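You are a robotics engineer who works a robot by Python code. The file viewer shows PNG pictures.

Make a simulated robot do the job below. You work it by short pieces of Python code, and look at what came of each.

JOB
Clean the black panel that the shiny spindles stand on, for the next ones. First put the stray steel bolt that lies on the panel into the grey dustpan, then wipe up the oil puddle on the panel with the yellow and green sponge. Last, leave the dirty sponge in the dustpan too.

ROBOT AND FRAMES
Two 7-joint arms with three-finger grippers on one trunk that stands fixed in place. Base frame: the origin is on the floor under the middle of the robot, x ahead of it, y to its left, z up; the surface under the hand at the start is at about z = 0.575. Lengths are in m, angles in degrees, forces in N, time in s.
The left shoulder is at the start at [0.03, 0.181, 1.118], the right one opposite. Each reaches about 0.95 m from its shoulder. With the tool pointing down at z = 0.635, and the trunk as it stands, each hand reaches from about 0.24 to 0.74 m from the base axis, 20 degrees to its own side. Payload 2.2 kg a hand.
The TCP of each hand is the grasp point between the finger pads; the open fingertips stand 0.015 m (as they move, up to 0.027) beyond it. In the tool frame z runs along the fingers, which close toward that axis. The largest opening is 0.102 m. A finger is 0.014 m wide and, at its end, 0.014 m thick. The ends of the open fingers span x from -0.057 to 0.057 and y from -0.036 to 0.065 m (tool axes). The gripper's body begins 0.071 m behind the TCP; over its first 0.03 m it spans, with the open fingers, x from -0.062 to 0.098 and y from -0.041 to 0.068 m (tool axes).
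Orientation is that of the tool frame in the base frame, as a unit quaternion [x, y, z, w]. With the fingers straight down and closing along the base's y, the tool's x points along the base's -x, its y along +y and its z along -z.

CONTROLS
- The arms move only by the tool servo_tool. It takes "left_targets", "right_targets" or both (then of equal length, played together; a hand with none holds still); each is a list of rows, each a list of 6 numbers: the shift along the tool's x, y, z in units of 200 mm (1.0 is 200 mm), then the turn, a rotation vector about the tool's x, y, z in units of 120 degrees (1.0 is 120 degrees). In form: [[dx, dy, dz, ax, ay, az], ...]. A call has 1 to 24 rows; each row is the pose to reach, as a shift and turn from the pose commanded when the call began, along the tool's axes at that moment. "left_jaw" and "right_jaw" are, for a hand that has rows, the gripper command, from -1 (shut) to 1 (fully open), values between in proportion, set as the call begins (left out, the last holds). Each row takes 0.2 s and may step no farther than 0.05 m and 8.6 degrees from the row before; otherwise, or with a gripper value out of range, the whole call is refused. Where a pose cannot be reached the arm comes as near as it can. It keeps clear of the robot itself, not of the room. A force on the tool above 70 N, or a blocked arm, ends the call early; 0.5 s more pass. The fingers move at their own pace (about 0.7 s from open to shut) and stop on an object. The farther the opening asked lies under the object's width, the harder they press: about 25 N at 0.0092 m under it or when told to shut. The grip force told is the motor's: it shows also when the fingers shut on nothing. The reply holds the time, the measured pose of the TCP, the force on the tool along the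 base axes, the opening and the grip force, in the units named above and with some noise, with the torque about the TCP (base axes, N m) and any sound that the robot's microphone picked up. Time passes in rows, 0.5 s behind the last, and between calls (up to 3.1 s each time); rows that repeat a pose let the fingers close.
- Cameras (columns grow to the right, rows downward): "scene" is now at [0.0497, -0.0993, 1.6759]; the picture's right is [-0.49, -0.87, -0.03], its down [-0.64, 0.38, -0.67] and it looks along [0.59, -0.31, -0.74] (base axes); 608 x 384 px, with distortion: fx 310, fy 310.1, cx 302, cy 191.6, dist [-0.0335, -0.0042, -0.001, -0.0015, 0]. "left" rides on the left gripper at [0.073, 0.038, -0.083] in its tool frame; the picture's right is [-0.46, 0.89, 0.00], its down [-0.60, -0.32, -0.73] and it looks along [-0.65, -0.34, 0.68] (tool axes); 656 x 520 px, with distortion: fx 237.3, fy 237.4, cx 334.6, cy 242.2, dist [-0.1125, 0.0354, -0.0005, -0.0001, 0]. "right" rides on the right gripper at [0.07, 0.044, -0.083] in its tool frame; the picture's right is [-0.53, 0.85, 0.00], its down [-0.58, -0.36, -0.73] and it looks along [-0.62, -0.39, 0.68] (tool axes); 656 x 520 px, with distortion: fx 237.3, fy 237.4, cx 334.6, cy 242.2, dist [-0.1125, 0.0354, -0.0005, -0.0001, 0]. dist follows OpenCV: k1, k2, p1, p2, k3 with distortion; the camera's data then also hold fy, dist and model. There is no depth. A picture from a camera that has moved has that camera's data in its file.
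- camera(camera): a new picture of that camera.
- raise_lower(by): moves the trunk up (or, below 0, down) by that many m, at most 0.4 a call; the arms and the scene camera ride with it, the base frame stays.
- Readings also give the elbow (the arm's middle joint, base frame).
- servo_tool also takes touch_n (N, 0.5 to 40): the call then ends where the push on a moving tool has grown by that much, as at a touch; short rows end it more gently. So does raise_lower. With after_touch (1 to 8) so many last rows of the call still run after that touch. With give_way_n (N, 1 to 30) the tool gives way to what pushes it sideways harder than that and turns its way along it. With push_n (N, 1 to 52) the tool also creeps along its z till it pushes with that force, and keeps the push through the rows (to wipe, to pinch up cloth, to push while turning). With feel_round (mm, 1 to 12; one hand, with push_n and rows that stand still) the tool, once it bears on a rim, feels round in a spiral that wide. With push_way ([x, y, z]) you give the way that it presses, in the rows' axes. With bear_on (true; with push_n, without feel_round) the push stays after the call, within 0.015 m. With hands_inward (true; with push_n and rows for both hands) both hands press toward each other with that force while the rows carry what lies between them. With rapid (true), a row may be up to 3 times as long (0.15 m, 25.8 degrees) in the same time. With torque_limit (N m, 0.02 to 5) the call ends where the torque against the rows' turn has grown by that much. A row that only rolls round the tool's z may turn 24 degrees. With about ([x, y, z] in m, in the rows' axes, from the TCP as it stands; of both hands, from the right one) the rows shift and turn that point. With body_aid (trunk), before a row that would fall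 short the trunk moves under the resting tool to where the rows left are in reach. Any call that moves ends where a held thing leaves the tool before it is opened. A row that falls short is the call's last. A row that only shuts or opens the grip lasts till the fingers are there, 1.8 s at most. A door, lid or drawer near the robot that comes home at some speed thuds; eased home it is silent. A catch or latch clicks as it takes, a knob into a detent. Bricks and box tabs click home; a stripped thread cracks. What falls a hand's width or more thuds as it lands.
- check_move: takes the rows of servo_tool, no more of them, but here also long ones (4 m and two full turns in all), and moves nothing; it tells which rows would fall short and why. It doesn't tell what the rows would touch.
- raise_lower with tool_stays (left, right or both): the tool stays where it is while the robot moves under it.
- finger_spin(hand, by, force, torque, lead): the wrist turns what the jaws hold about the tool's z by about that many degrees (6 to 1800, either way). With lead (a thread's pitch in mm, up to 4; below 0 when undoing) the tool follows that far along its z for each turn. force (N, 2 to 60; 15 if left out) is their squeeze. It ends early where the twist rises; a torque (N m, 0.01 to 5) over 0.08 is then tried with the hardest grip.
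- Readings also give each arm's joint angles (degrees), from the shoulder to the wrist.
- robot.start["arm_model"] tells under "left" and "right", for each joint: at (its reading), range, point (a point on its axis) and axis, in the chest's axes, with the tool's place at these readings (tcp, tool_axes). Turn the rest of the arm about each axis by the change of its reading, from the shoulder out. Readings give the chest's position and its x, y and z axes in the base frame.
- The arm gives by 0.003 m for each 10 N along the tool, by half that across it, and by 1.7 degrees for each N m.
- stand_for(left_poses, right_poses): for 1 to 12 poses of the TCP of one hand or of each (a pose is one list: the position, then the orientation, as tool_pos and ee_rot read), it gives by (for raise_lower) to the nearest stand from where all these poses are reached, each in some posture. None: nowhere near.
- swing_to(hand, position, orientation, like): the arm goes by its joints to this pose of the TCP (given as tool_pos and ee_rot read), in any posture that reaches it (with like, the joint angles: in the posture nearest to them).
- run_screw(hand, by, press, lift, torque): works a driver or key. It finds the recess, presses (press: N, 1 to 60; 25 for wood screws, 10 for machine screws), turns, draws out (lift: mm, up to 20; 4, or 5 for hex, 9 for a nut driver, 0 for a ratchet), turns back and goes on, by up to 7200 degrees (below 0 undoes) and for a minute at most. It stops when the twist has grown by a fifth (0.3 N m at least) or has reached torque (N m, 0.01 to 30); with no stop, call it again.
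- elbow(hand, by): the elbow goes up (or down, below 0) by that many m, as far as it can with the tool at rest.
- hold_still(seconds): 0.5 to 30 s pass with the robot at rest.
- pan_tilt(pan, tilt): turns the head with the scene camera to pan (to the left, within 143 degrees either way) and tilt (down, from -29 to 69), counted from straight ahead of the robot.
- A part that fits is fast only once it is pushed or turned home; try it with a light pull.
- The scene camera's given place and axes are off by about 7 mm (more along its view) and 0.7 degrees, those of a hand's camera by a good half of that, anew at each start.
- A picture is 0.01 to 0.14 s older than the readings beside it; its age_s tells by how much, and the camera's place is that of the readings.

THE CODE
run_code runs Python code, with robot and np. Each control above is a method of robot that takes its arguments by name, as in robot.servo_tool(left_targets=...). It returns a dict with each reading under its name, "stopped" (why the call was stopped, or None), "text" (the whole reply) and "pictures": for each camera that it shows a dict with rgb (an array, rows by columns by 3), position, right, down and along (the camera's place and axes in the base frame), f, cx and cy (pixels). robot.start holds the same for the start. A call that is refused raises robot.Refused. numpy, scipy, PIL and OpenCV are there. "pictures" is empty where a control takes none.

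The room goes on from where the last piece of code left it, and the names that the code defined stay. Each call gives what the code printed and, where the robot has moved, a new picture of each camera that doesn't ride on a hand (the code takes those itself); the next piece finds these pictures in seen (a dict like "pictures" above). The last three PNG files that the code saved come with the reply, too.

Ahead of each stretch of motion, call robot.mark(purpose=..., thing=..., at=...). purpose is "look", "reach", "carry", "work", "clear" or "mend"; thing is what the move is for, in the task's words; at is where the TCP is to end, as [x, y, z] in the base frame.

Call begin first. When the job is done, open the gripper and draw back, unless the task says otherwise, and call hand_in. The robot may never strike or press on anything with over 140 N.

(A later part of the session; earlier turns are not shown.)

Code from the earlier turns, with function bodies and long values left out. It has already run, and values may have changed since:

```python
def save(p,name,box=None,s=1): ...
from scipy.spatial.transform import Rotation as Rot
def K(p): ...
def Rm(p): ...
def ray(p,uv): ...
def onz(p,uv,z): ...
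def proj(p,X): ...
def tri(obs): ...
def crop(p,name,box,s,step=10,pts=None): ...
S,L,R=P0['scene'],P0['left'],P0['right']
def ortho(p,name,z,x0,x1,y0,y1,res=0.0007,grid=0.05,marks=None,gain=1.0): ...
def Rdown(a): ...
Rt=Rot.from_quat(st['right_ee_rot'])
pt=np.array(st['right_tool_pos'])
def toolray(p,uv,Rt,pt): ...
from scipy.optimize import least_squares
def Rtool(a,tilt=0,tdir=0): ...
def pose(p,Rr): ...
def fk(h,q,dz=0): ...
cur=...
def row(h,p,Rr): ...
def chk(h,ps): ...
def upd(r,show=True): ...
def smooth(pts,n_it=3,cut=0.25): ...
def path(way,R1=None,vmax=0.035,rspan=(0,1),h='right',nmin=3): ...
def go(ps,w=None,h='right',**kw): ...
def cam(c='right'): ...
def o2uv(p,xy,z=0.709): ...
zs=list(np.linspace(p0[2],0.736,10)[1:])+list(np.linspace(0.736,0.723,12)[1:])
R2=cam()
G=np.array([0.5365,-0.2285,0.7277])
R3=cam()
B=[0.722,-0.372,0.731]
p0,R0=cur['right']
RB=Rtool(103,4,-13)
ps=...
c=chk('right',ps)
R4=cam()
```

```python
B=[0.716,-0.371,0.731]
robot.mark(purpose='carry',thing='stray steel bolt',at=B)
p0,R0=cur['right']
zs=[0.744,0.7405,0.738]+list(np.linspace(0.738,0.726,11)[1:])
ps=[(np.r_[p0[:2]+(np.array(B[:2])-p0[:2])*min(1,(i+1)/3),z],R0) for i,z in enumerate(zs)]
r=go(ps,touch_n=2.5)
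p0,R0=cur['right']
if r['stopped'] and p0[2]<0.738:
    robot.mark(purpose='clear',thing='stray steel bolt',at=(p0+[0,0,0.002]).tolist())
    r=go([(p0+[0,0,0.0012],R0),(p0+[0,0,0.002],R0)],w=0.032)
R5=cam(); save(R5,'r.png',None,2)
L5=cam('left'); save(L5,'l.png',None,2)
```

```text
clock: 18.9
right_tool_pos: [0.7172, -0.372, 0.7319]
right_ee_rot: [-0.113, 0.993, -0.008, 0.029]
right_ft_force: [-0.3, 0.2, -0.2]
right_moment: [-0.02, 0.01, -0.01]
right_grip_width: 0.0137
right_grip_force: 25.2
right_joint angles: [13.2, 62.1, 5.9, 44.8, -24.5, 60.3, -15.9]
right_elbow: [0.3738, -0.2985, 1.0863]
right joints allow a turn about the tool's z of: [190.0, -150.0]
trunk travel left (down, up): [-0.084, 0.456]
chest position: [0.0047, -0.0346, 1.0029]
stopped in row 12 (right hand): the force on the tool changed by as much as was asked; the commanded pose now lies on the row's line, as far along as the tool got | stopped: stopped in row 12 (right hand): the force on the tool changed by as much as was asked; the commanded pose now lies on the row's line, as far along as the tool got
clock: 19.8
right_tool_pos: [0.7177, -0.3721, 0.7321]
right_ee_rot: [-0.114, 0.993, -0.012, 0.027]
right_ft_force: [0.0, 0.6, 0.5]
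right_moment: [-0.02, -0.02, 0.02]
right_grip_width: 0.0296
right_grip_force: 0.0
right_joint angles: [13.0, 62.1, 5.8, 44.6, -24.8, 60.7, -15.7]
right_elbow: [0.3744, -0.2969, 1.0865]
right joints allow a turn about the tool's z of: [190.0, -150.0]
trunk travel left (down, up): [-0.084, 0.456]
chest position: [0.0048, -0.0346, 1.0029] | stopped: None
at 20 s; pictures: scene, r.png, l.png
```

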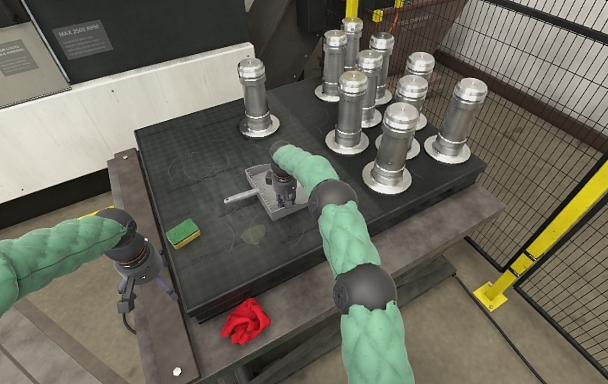

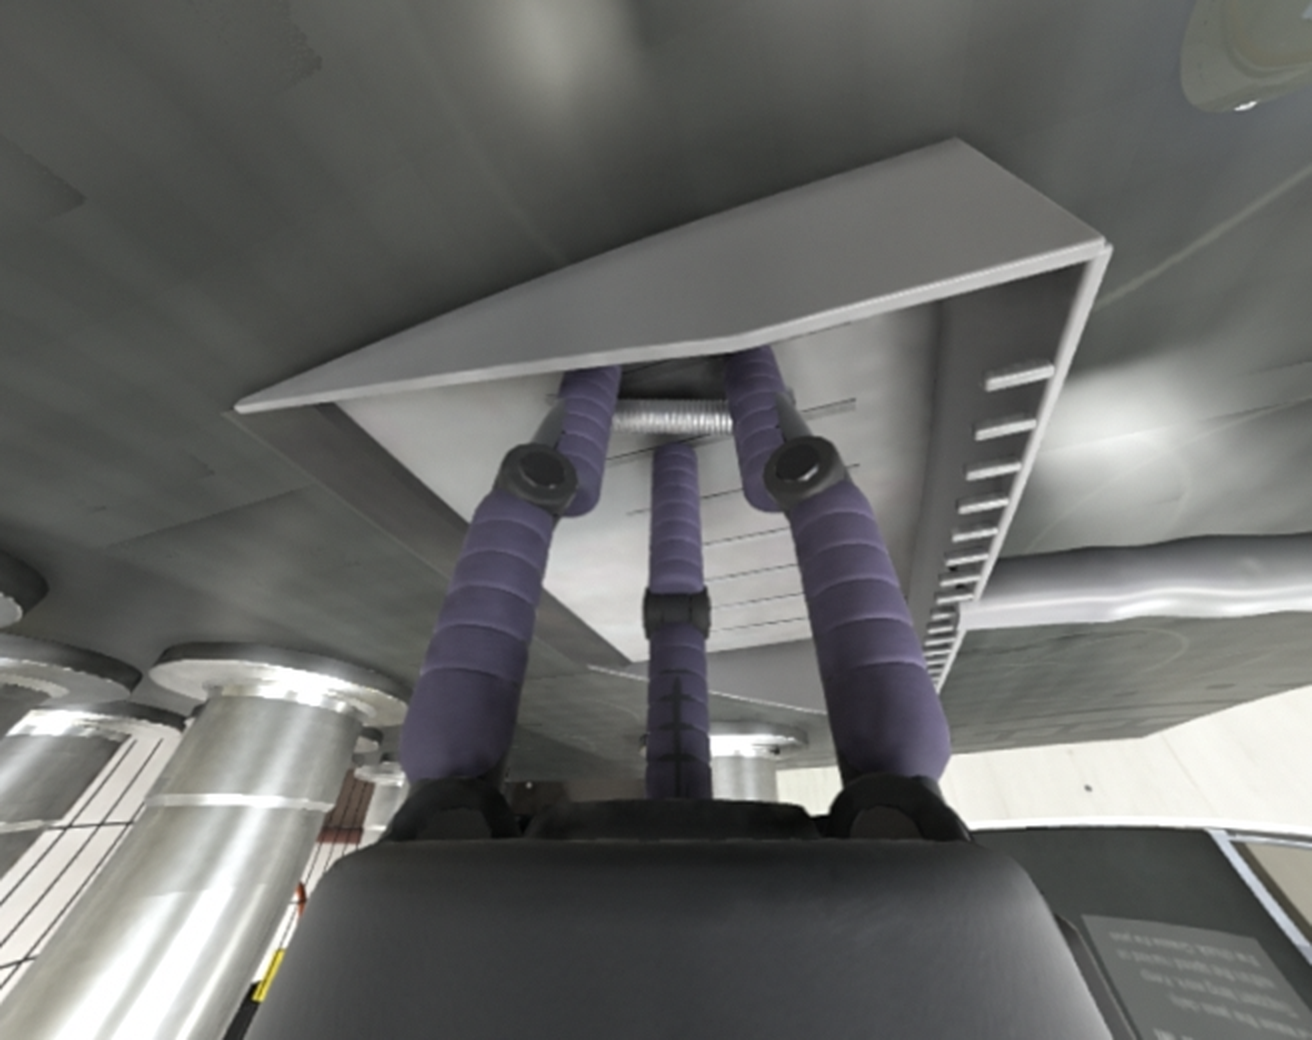

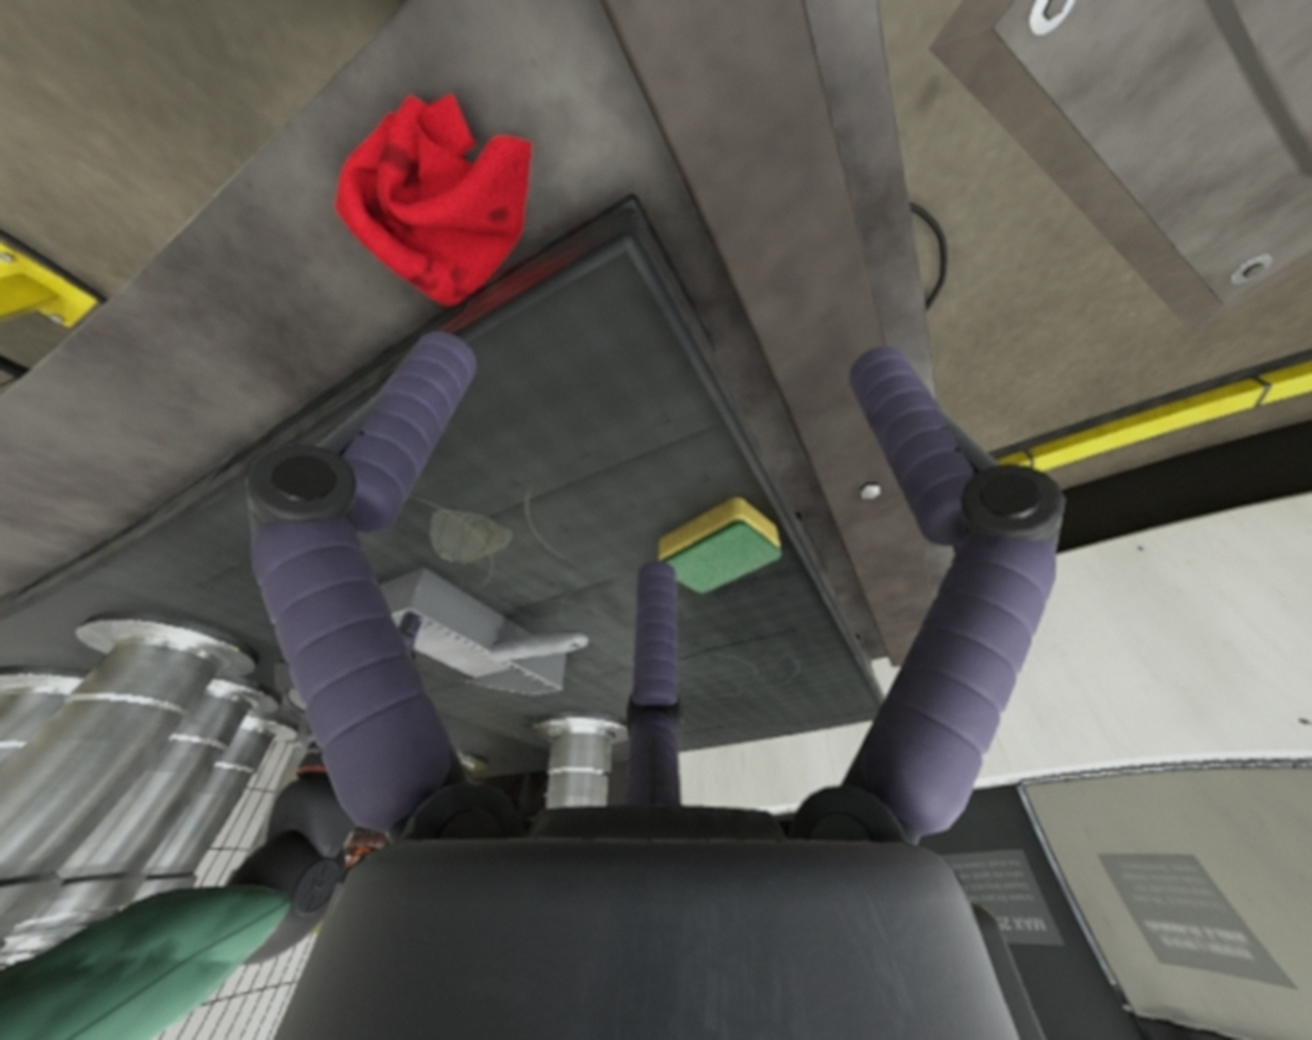

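```python
print([onz(R,uv,0.730).round(4) for uv in ((602,112),(605,143))],[onz(L,uv,0.730).round(4) for uv in ((327.5,235.3),(346.7,250.3),(362.7,211.3),(382,229))])
p0,R0=cur['right']
U=[0.718,-0.365,0.80]
robot.mark(purpose='clear',thing='stray steel bolt',at=U)
r=go(path([[p0[0],p0[1],0.77],U],Rtool(103,5,-8),vmax=0.03))
R6=cam(); save(R6,'r2.png',None,1)
RS=Rtool(103,11.5,14); GS=np.array([0.762,-0.005,0.737]); HS=GS-0.05*RS.apply([0,0,1])
robot.mark(purpose='reach',thing='yellow and green sponge',at=GS.tolist())
ps=path([[0.715,-0.28,0.825],[0.725,-0.12,0.83],HS-0.035*RS.apply([0,0,1]),HS],RS,vmax=0.04)
c=chk('right',ps+[(GS,RS)]); print(c)
assert 'every row' in c
r=go(ps,w=0.102)
R7=cam(); save(R7,'r.png',None,2)
ortho(R7,'o.png',0.730,0.66,0.86,-0.11,0.09,res=0.0002,grid=0.02)
```

```text
[array([ 0.7467, -0.0597,  0.73  ]), array([ 0.8078, -0.0446,  0.73  ])] [array([ 0.756 , -0.0704,  0.73  ]), array([ 0.8193, -0.0553,  0.73  ]), array([0.73  , 0.0216, 0.73  ]), array([0.7929, 0.0389, 0.73  ])]
clock: 21.3
right_tool_pos: [0.7165, -0.3654, 0.8016]
right_ee_rot: [-0.112, 0.993, -0.01, 0.043]
right_ft_force: [-0.1, 0.1, 0.8]
right_moment: [0.02, -0.01, 0.02]
right_grip_width: 0.0296
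right_grip_force: 0.1
right_joint angles: [10.6, 55.2, 5.6, 48.5, -23.7, 62.9, -15.1]
right_elbow: [0.3634, -0.2953, 1.1326]
right joints allow a turn about the tool's z of: [190.0, -150.0]
trunk travel left (down, up): [-0.084, 0.456]
chest position: [0.0047, -0.0345, 1.0029] | stopped: None
every row is in reach
clock: 24.9
right_tool_pos: [0.7505, -0.0066, 0.7842]
right_ee_rot: [-0.112, 0.989, 0.01, 0.101]
right_ft_force: [-0.4, -0.2, -0.4]
right_moment: [0.0, -0.01, -0.03]
right_grip_width: 0.0993
right_grip_force: 0.0
right_joint angles: [-15.7, 72.4, 6.5, 36.8, -25.2, 60.2, 12.5]
right_elbow: [0.3836, -0.1052, 1.0862]
right joints allow a turn about the tool's z of: [160.0, -180.0]
trunk travel left (down, up): [-0.084, 0.456]
chest position: [0.0038, -0.0342, 1.0046] | stopped: None
at 25 s; pictures: scene, r2.png, r.png, o.png
```

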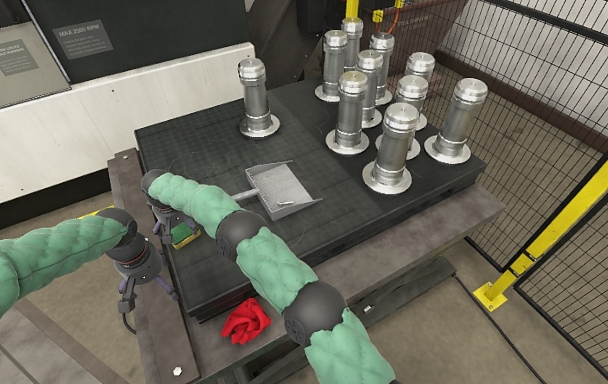

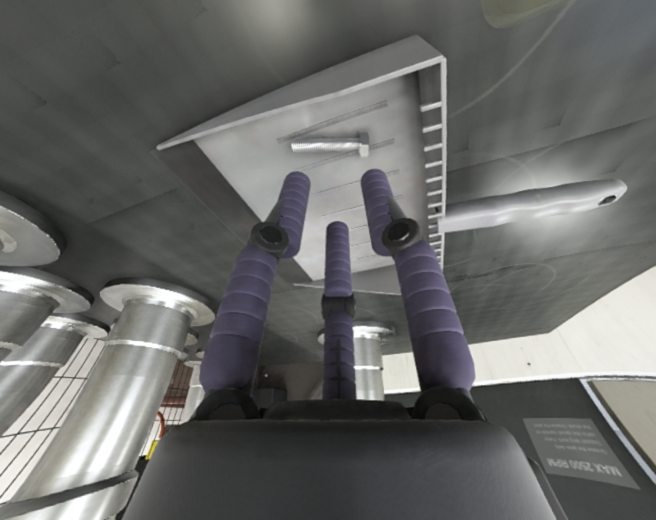

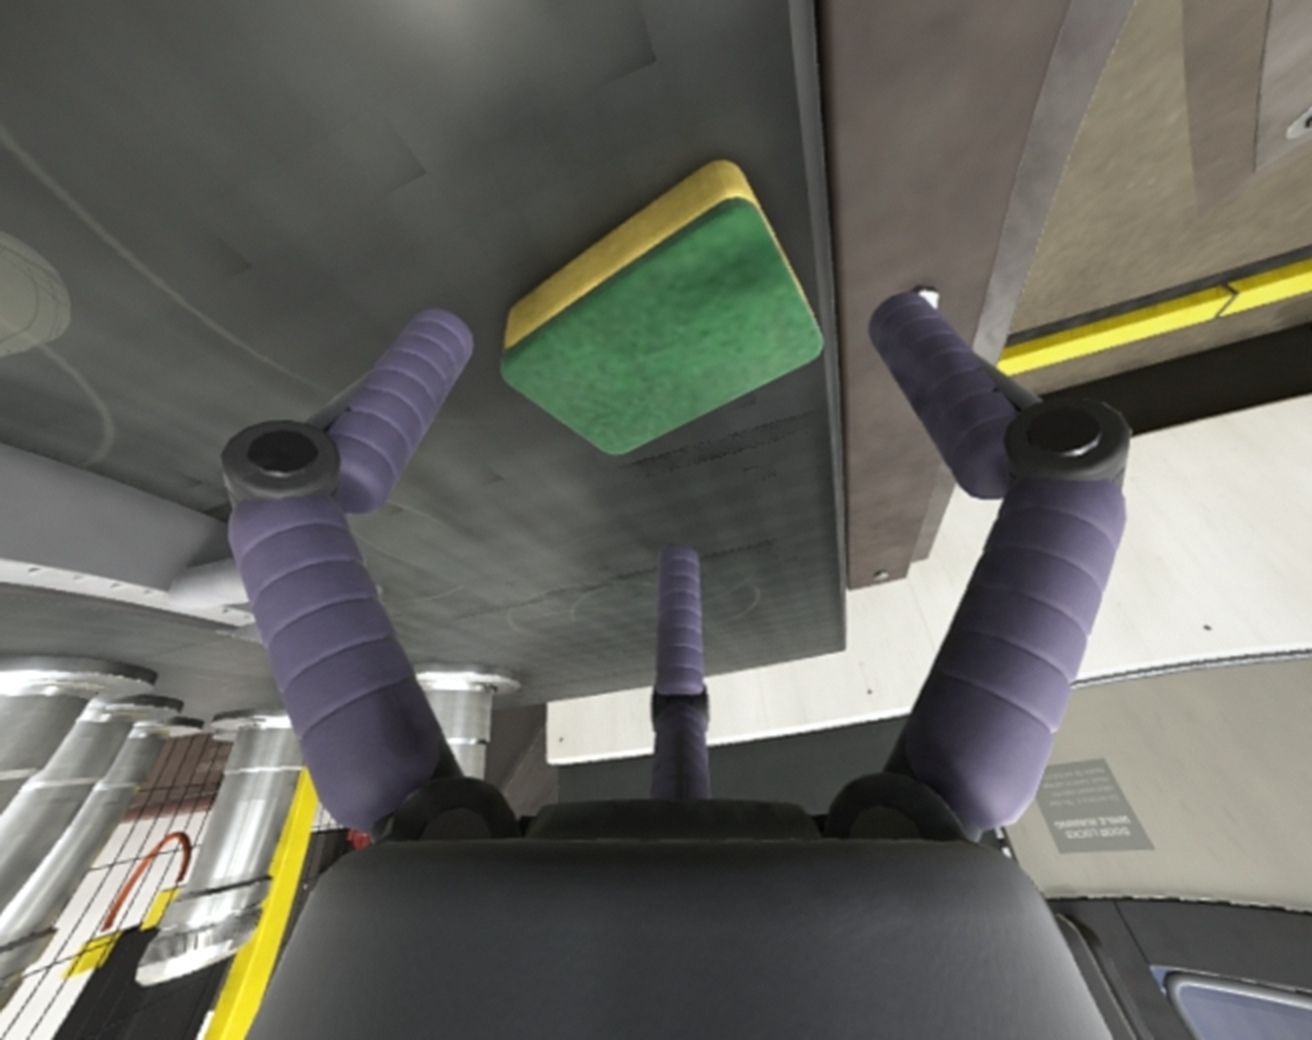

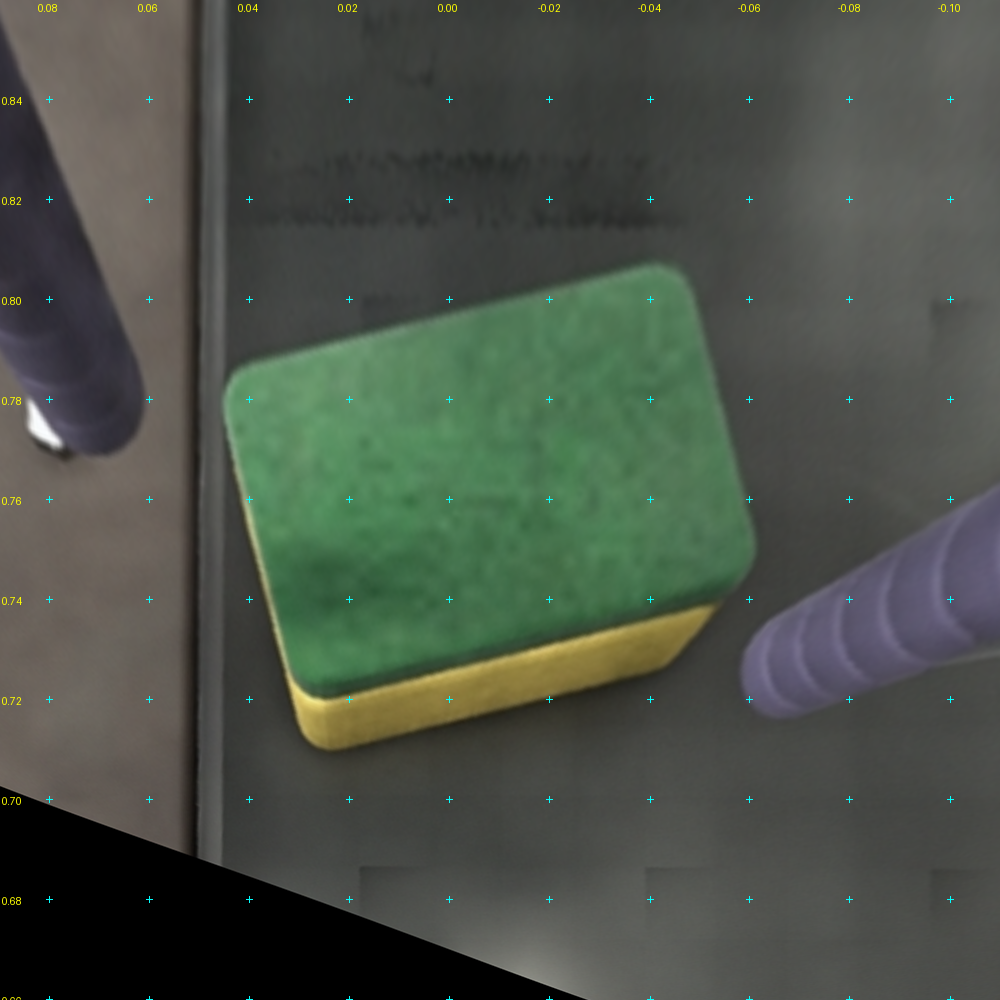

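```python
Rt3=Rot.from_quat([0.149,0.989,0.002,0.002]); pt3=np.array([0.5374,-0.2285,0.7271])
e=np.array([np.cos(np.radians(30)),np.sin(np.radians(30)),0])
camt=np.array([0.07,0.044,-0.083])
p0,R0=cur['right']
print(R0.inv().apply(R7['position']-p0), Rt3.inv().apply(R3['position']-pt3), Rt.inv().apply(R['position']-pt))
CT=dict(R); CT['position']=Rt.inv().apply(R['position']-pt)
for k in ('right','down','along'): CT[k]=Rt.inv().apply(R[k])
print('bolt',proj(CT,-0.0035*e+[0,0,0.0213]))
# fit camera offset to the fingers' silhouettes (edge pixels of the end links)
obs=[ # (opening id, finger angle, u, v, side)
(1,330,264.5,190),(1,330,296,190),(1,330,286.5,225),(1,90,375,190),(1,90,407,186),(1,90,384.5,225),(1,210,326,250),(1,210,349,250),(1,210,324.8,295),(1,210,351,295),
(2,330,296,195),(2,330,324,195),(2,330,319,245),(2,90,346.7,195),(2,90,375.5,195),(2,90,351.5,245),(2,210,323,280),(2,210,351.5,280),
(0,210,328,290),(0,210,349.5,290),(0,210,327.5,340),(0,210,352,340),(0,90,441,175),(0,90,470,222),(0,90,476,163)]
def camfix(p,x,tool=False,Rt=None):
    q=dict(p); dR=Rot.from_rotvec(Rm(p)@x[3:6])
    q['position']=p['position']+Rm(p)@x[:3]
    for k in ('right','down','along'): q[k]=dR.apply(p[k])
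    return q
W=[0.0996,0.0437,0.0137]
def res(x):
    q=camfix(CT,x); out=[]
    for i,a,u,v in obs:
        o,d=ray(q,(u,v)); c=(W[i]/2+x[6])*np.array([np.cos(np.radians(a)),np.sin(np.radians(a))]); d2=d[:2]/np.linalg.norm(d[:2]); w=c-o[:2]
        out.append((abs(w[0]*d2[1]-w[1]*d2[0])-x[7])/0.0004)
    out.append((proj(q,-0.0035*e+[0,0,0.0213])[0,1]-211)/1.5)
    return np.r_[out,x[:3]/0.004,x[3:6]/0.007,(x[6]-0.007)/0.002,(x[7]-0.007)/0.001]
s=least_squares(res,np.r_[np.zeros(6),.007,.007]); XC=s.x; print(XC.round(4),s.fun.round(1))
ortho(camfix(R7,XC),'o.png',0.730,0.66,0.86,-0.11,0.09,res=0.0002,grid=0.02)
ortho(camfix(R7,XC),'o2.png',0.700,0.58,0.86,-0.32,0.09,res=0.0004,grid=0.02)
ortho(camfix(R,XC),'o3.png',0.700,0.58,0.86,-0.32,0.09,res=0.0004,grid=0.02)
```

```text
[ 0.07061446  0.04448602 -0.08441547] [ 0.07066287  0.04380577 -0.08353935] [ 0.07223573  0.04303393 -0.08336678]
bolt [[338.37967006 212.86082872]]
[ 0.0012  0.001   0.0081  0.0052  0.0015 -0.0014  0.0081  0.0068] [-0.7  1.5 -1.   1.3  0.4 -0.7  0.4  0.3  0.2 -0.4  0.   0.9 -1.6  1.1
  0.2 -0.6 -0.4 -0.5  1.   0.6  0.3  0.7 -0.6 -1.5 -1.1 -0.4  0.3  0.2
  2.   0.7  0.2 -0.2  0.5 -0.2]
at 25 s; pictures: o.png, o2.png, o3.png
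```

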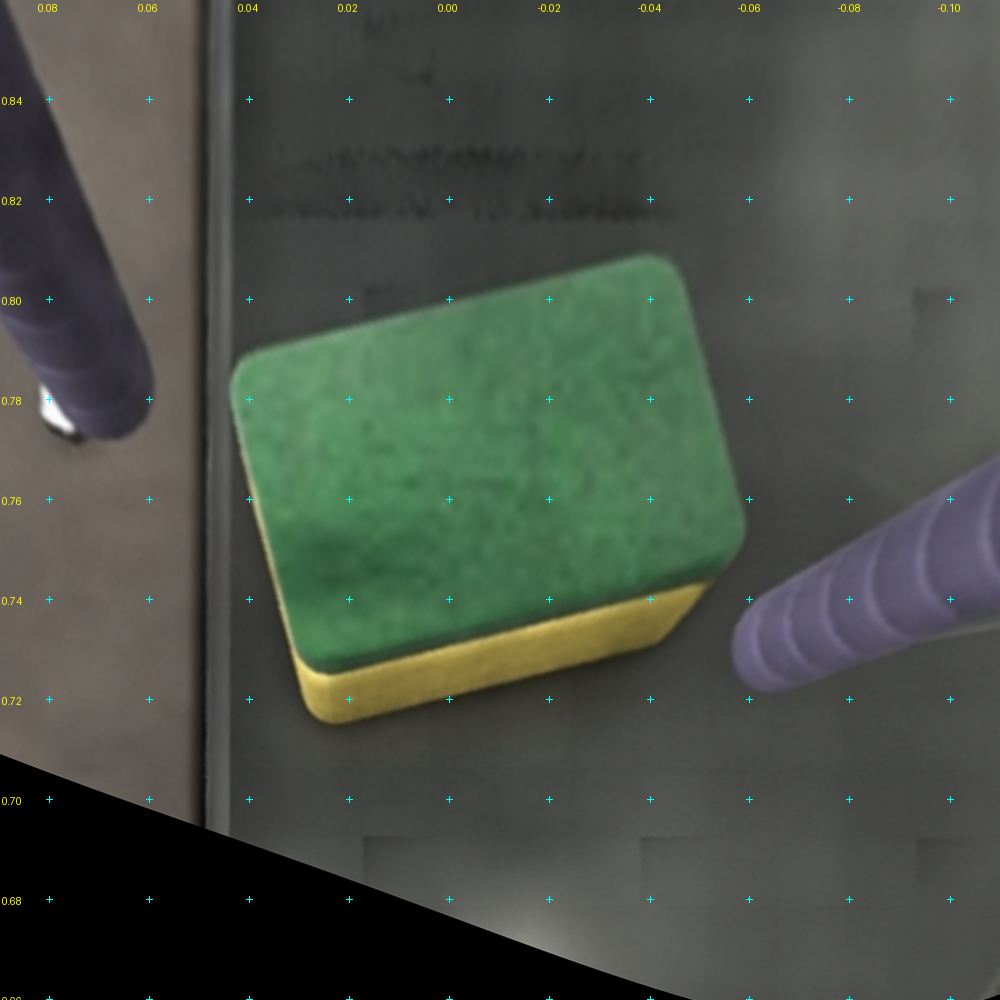

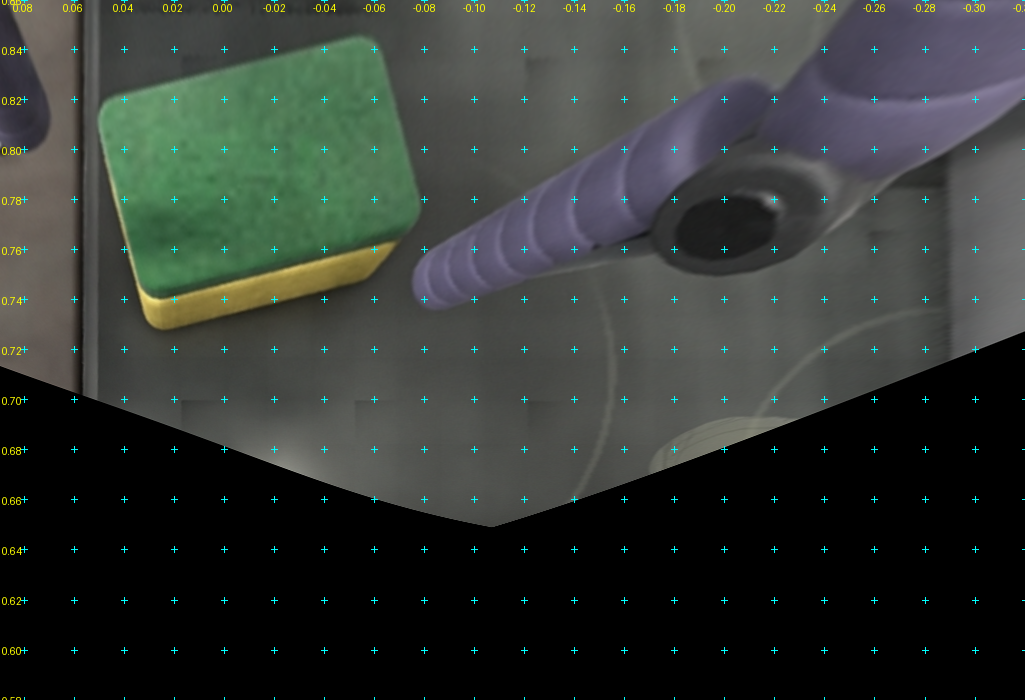

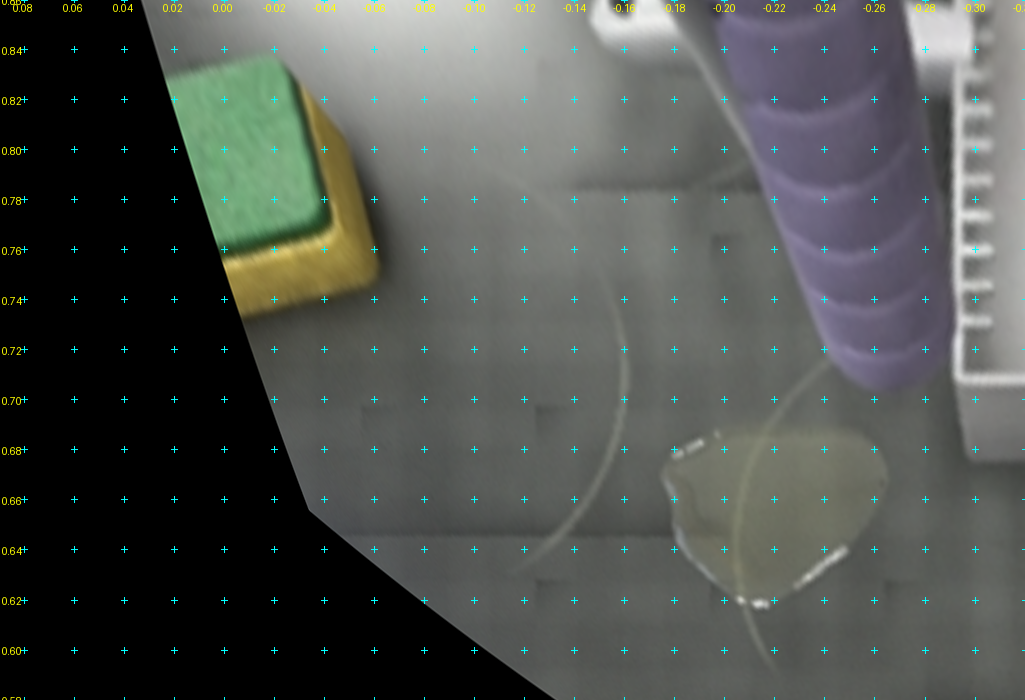

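```python
RS=Rtool(104,10.5,14); GS=np.array([0.7615,-0.005,0.737])
robot.mark(purpose='reach',thing='yellow and green sponge',at=GS.tolist())
ps=path([GS],RS,vmax=0.016)
c=chk('right',ps); print(c); assert 'every row' in c
r=go(ps)
R8=cam(); save(R8,'r2.png',(150,80,530,340),3)
if not r['stopped'] and np.linalg.norm(r['right_ft_force'])<3 and np.linalg.norm(cur['right'][0]-GS)<0.004:
    r=upd(robot.servo_tool(right_targets=[[0]*6],right_jaw=2*0.06/0.102-1))
R9=cam(); save(R9,'r.png',(150,80,530,340),3)
L9=cam('left'); save(L9,'l.png',(290,220,430,340),8)
```

```text
every row is in reach
clock: 27.3
right_tool_pos: [0.7642, -0.0031, 0.7355]
right_ee_rot: [-0.122, 0.988, 0.013, 0.093]
right_ft_force: [-0.1, 0.1, 0.1]
right_moment: [-0.03, -0.03, 0.04]
right_grip_width: 0.0993
right_grip_force: 0.1
right_joint angles: [-14.0, 84.7, 1.2, 26.8, -23.5, 63.0, 7.9]
right_elbow: [0.3938, -0.0924, 1.024]
right joints allow a turn about the tool's z of: [170.0, -170.0]
trunk travel left (down, up): [-0.084, 0.456]
chest position: [0.0039, -0.0342, 1.0046] | stopped: None
clock: 28.3
right_tool_pos: [0.7629, -0.0042, 0.7376]
right_ee_rot: [-0.121, 0.988, 0.015, 0.095]
right_ft_force: [-1.0, 0.9, 1.8]
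right_mean force: [-0.59, 0.54, 1.47]
right_moment: [0.01, 0.02, 0.01]
right_grip_width: 0.06
right_grip_force: 5.1
right_joint angles: [-14.0, 84.3, 1.4, 27.2, -23.5, 62.7, 8.0]
right_elbow: [0.3965, -0.0938, 1.0258]
right joints allow a turn about the tool's z of: [170.0, -170.0]
trunk travel left (down, up): [-0.084, 0.456]
chest position: [0.0036, -0.0341, 1.0046] | stopped: None
at 28 s; pictures: scene, r2.png, r.png, l.png
```

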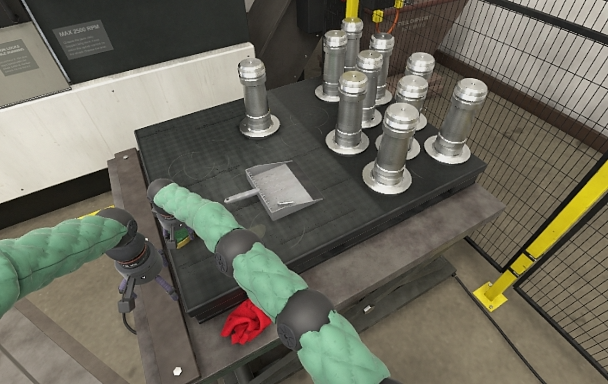

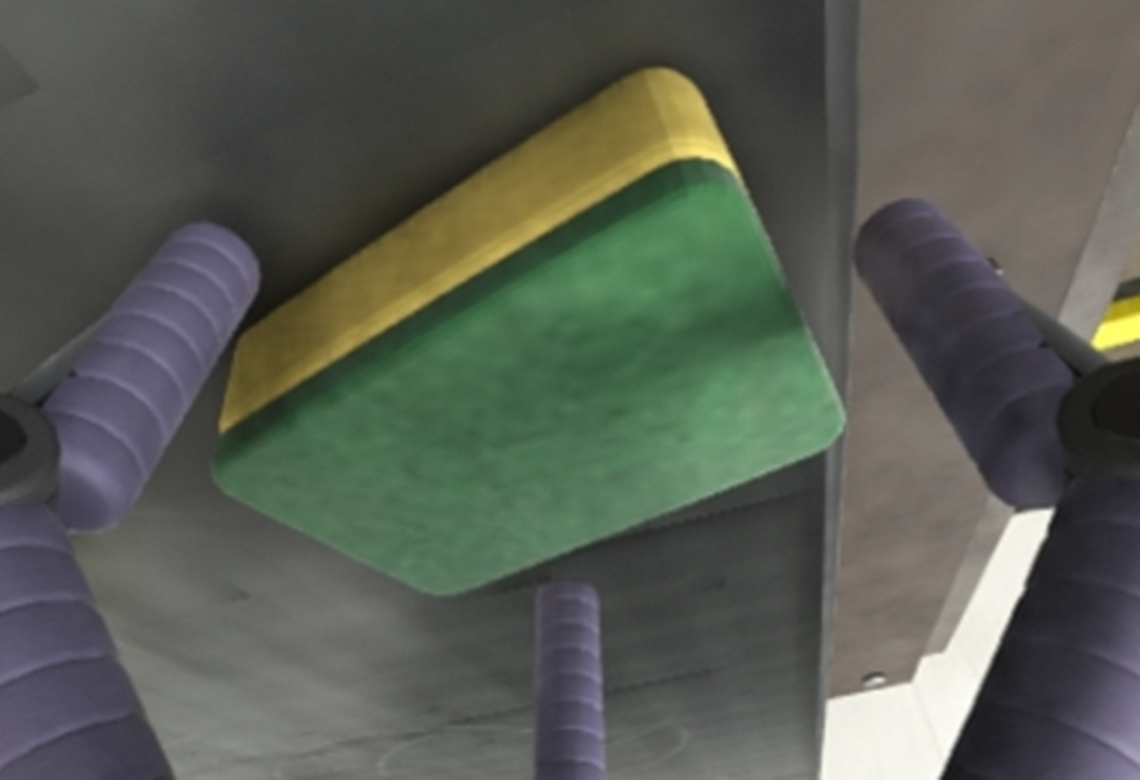

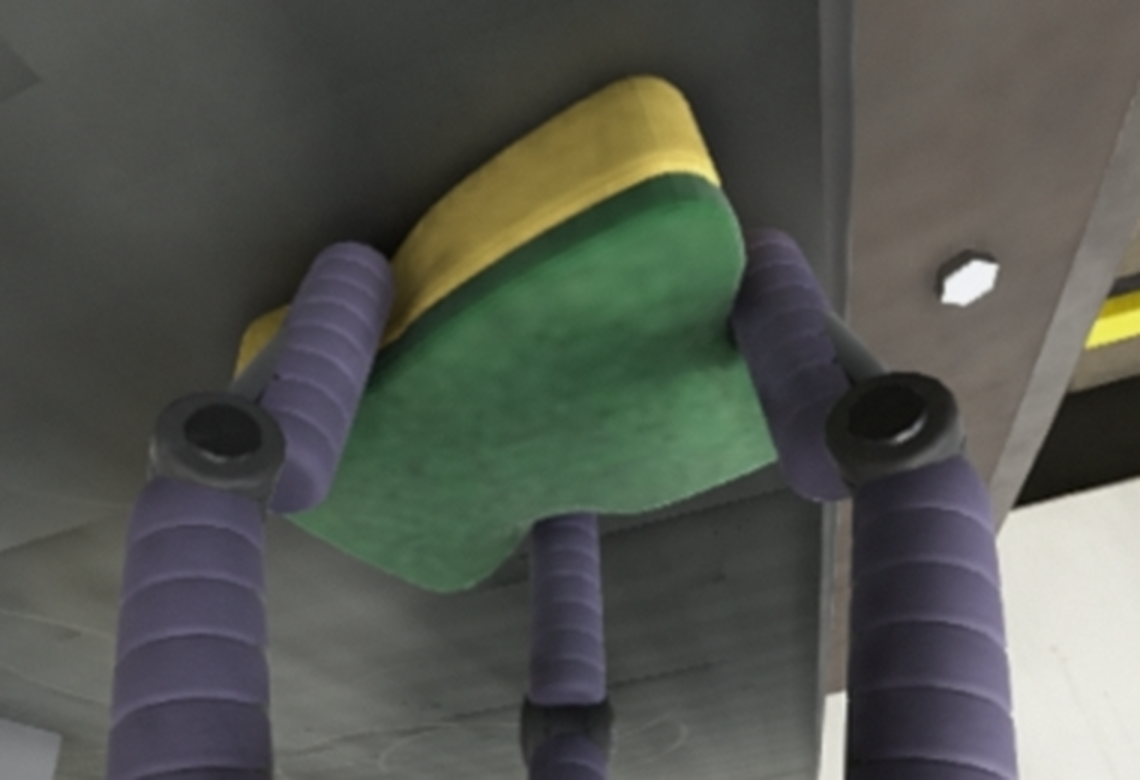

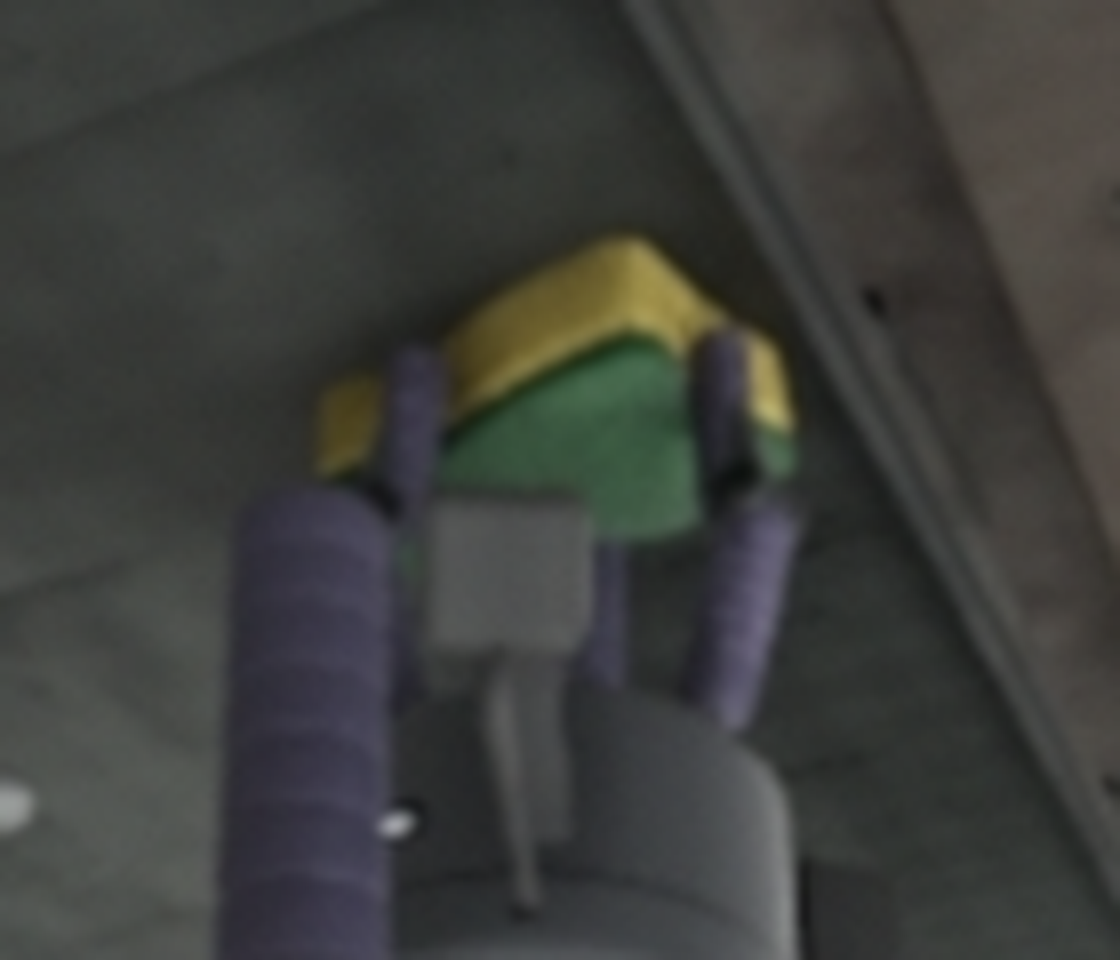

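```python
W0=np.array([0.720,-0.224,0.738]); RW=Rtool(90,9,0)
robot.mark(purpose='carry',thing='yellow and green sponge',at=W0.tolist())
p0,R0=cur['right']
ps=[(p0,R0)]*2+path([[0.755,-0.008,0.775],[0.715,-0.10,0.785],[0.715,-0.222,0.78],W0+[0,0,0.012]],RW,vmax=0.035,rspan=(0.1,0.85))
c=chk('right',ps); print(c); assert 'every row' in c
r=go(ps,w=0.044)
R10=cam(); save(R10,'r.png',None,2)
L10=cam('left'); save(L10,'l.png',(180,220,340,350),7)
ortho(camfix(R10,XC),'o.png',0.700,0.54,0.82,-0.34,-0.08,res=0.0003,grid=0.02)
```

```text
every row is in reach
clock: 32.8
right_tool_pos: [0.7224, -0.224, 0.7504]
right_ee_rot: [-0.003, 0.997, -0.003, 0.078]
right_ft_force: [-0.5, -0.3, -0.1]
right_moment: [-0.03, 0.02, -0.01]
right_grip_width: 0.0447
right_grip_force: 7.8
right_joint angles: [1.3, 54.2, 15.3, 53.2, -28.6, 50.7, 13.6]
right_elbow: [0.3677, -0.2371, 1.1283]
right joints allow a turn about the tool's z of: [160.0, -180.0]
trunk travel left (down, up): [-0.084, 0.456]
chest position: [0.0025, -0.0341, 1.0039] | stopped: None
at 33 s; pictures: scene, r.png, l.png, o.png
```

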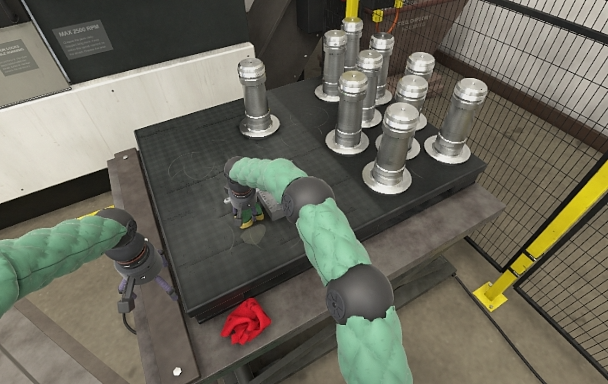

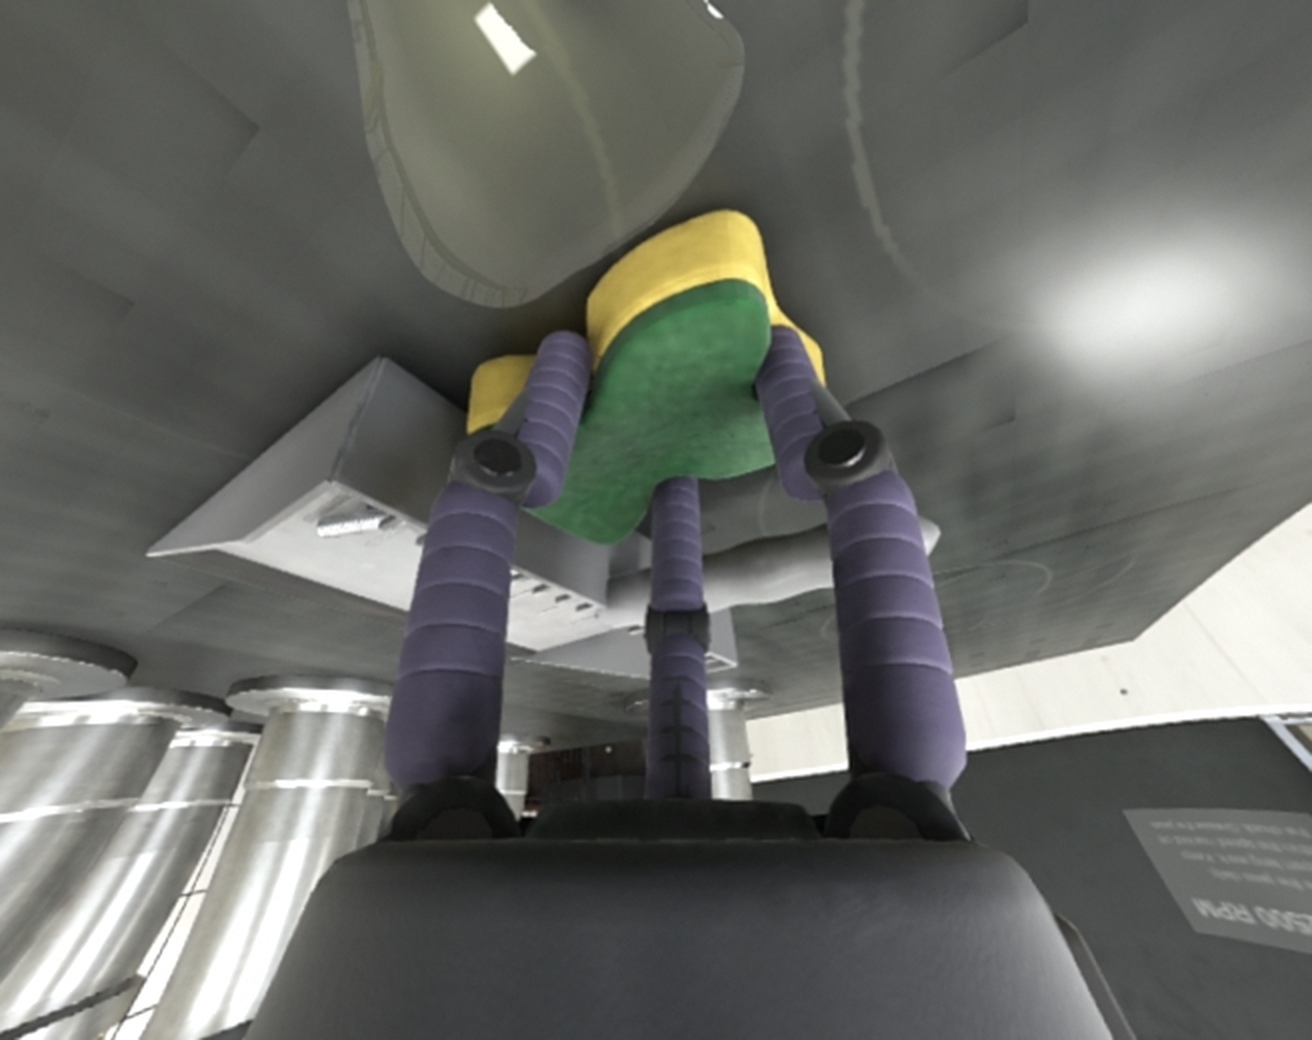

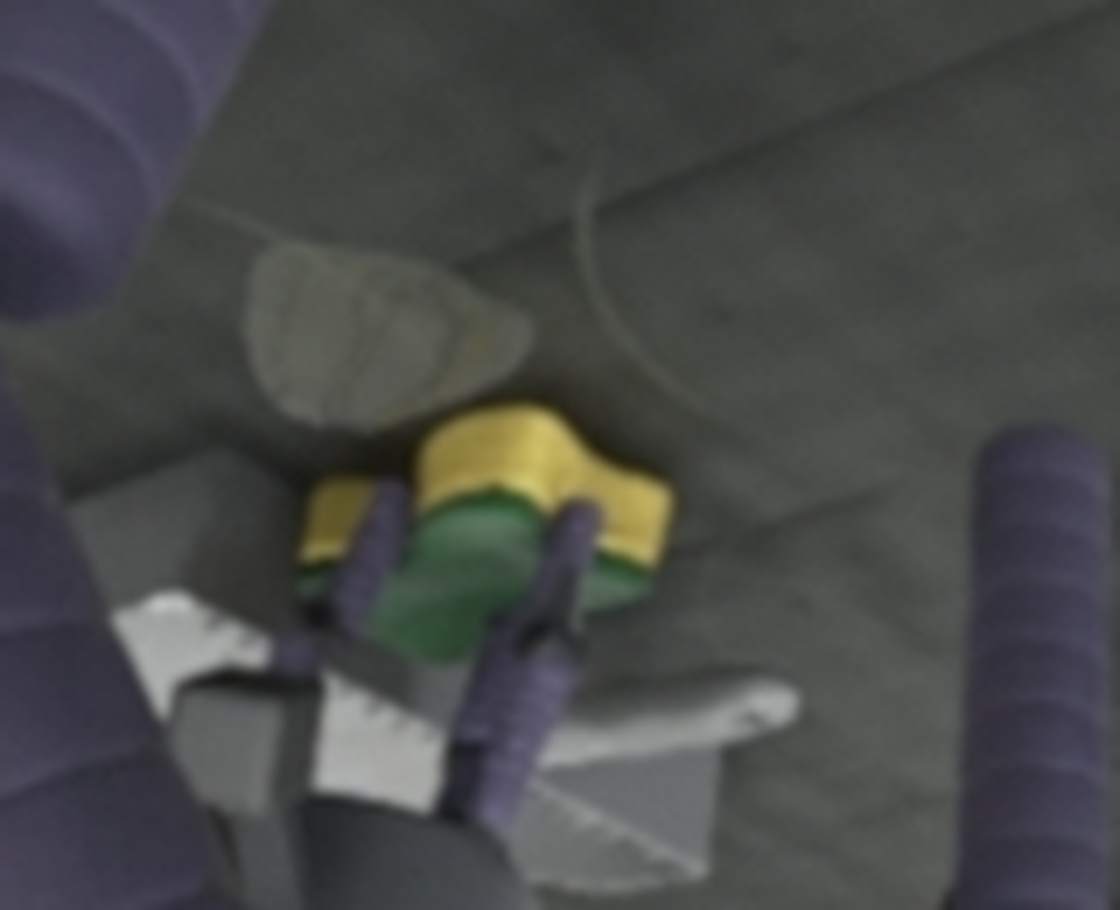

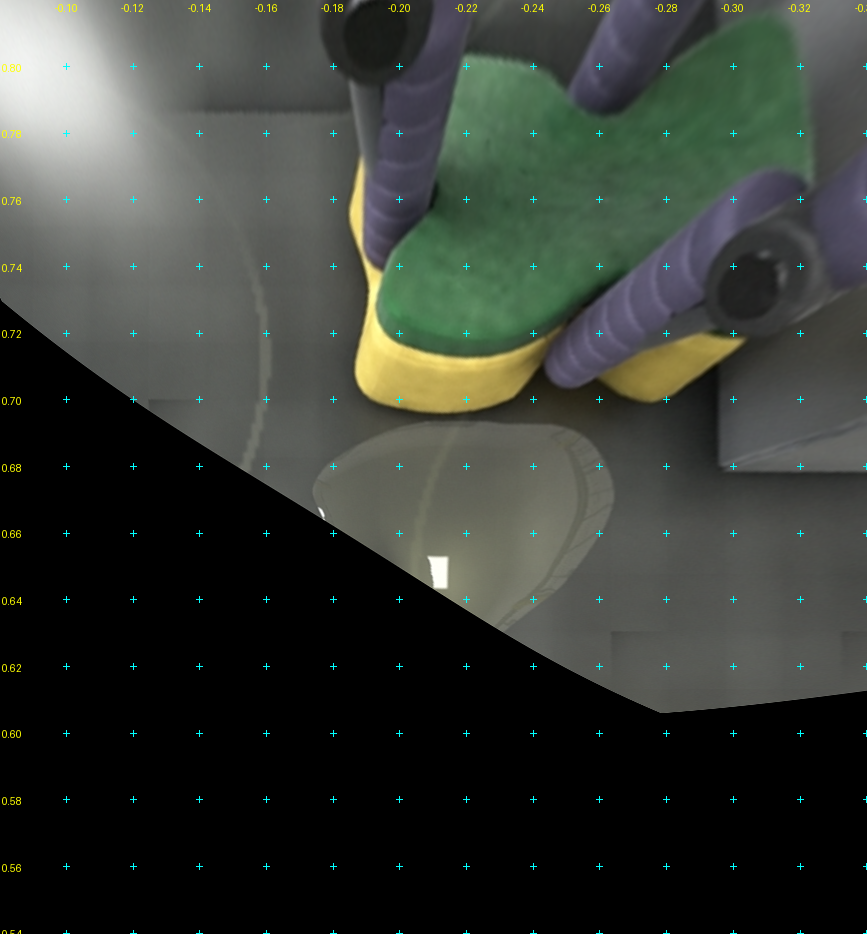

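```python
robot.mark(purpose='work',thing='oil puddle',at=[0.595,-0.224,0.735])
p0,R0=cur['right']
zs=[0.746,0.742]+list(np.linspace(0.742,0.733,8)[1:])
r=go([(np.array([0.721,-0.224,z]),RW) for z in zs],touch_n=5)
F=[robot.camera(camera='right') for _ in range(4)]
print(np.mean([f['right_ft_force'] for f in F],0) if 'right_ft_force' in F[0] else F[0].keys())
R11=F[-1]['pictures']['right']; save(R11,'r.png',(150,20,530,340),3)
```

```text
clock: 35.0
right_tool_pos: [0.7202, -0.2258, 0.741]
right_ee_rot: [0.002, 0.997, 0.002, 0.079]
right_ft_force: [0.1, 0.6, 2.6]
right_moment: [0.0, -0.02, 0.0]
right_grip_width: 0.0453
right_grip_force: 7.9
right_joint angles: [1.8, 54.5, 15.7, 53.2, -28.4, 49.7, 13.8]
right_elbow: [0.3724, -0.2368, 1.1239]
right joints allow a turn about the tool's z of: [160.0, -180.0]
trunk travel left (down, up): [-0.084, 0.456]
chest position: [0.0023, -0.034, 1.0039]
stopped in row 9 (right hand): the force on the tool changed by as much as was asked; the commanded pose now lies on the row's line, as far along as the tool got | stopped: stopped in row 9 (right hand): the force on the tool changed by as much as was asked; the commanded pose now lies on the row's line, as far along as the tool got
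dict_keys(['stopped', 'text', 'taken', 'pictures'])
at 35 s; pictures: scene, r.png
```

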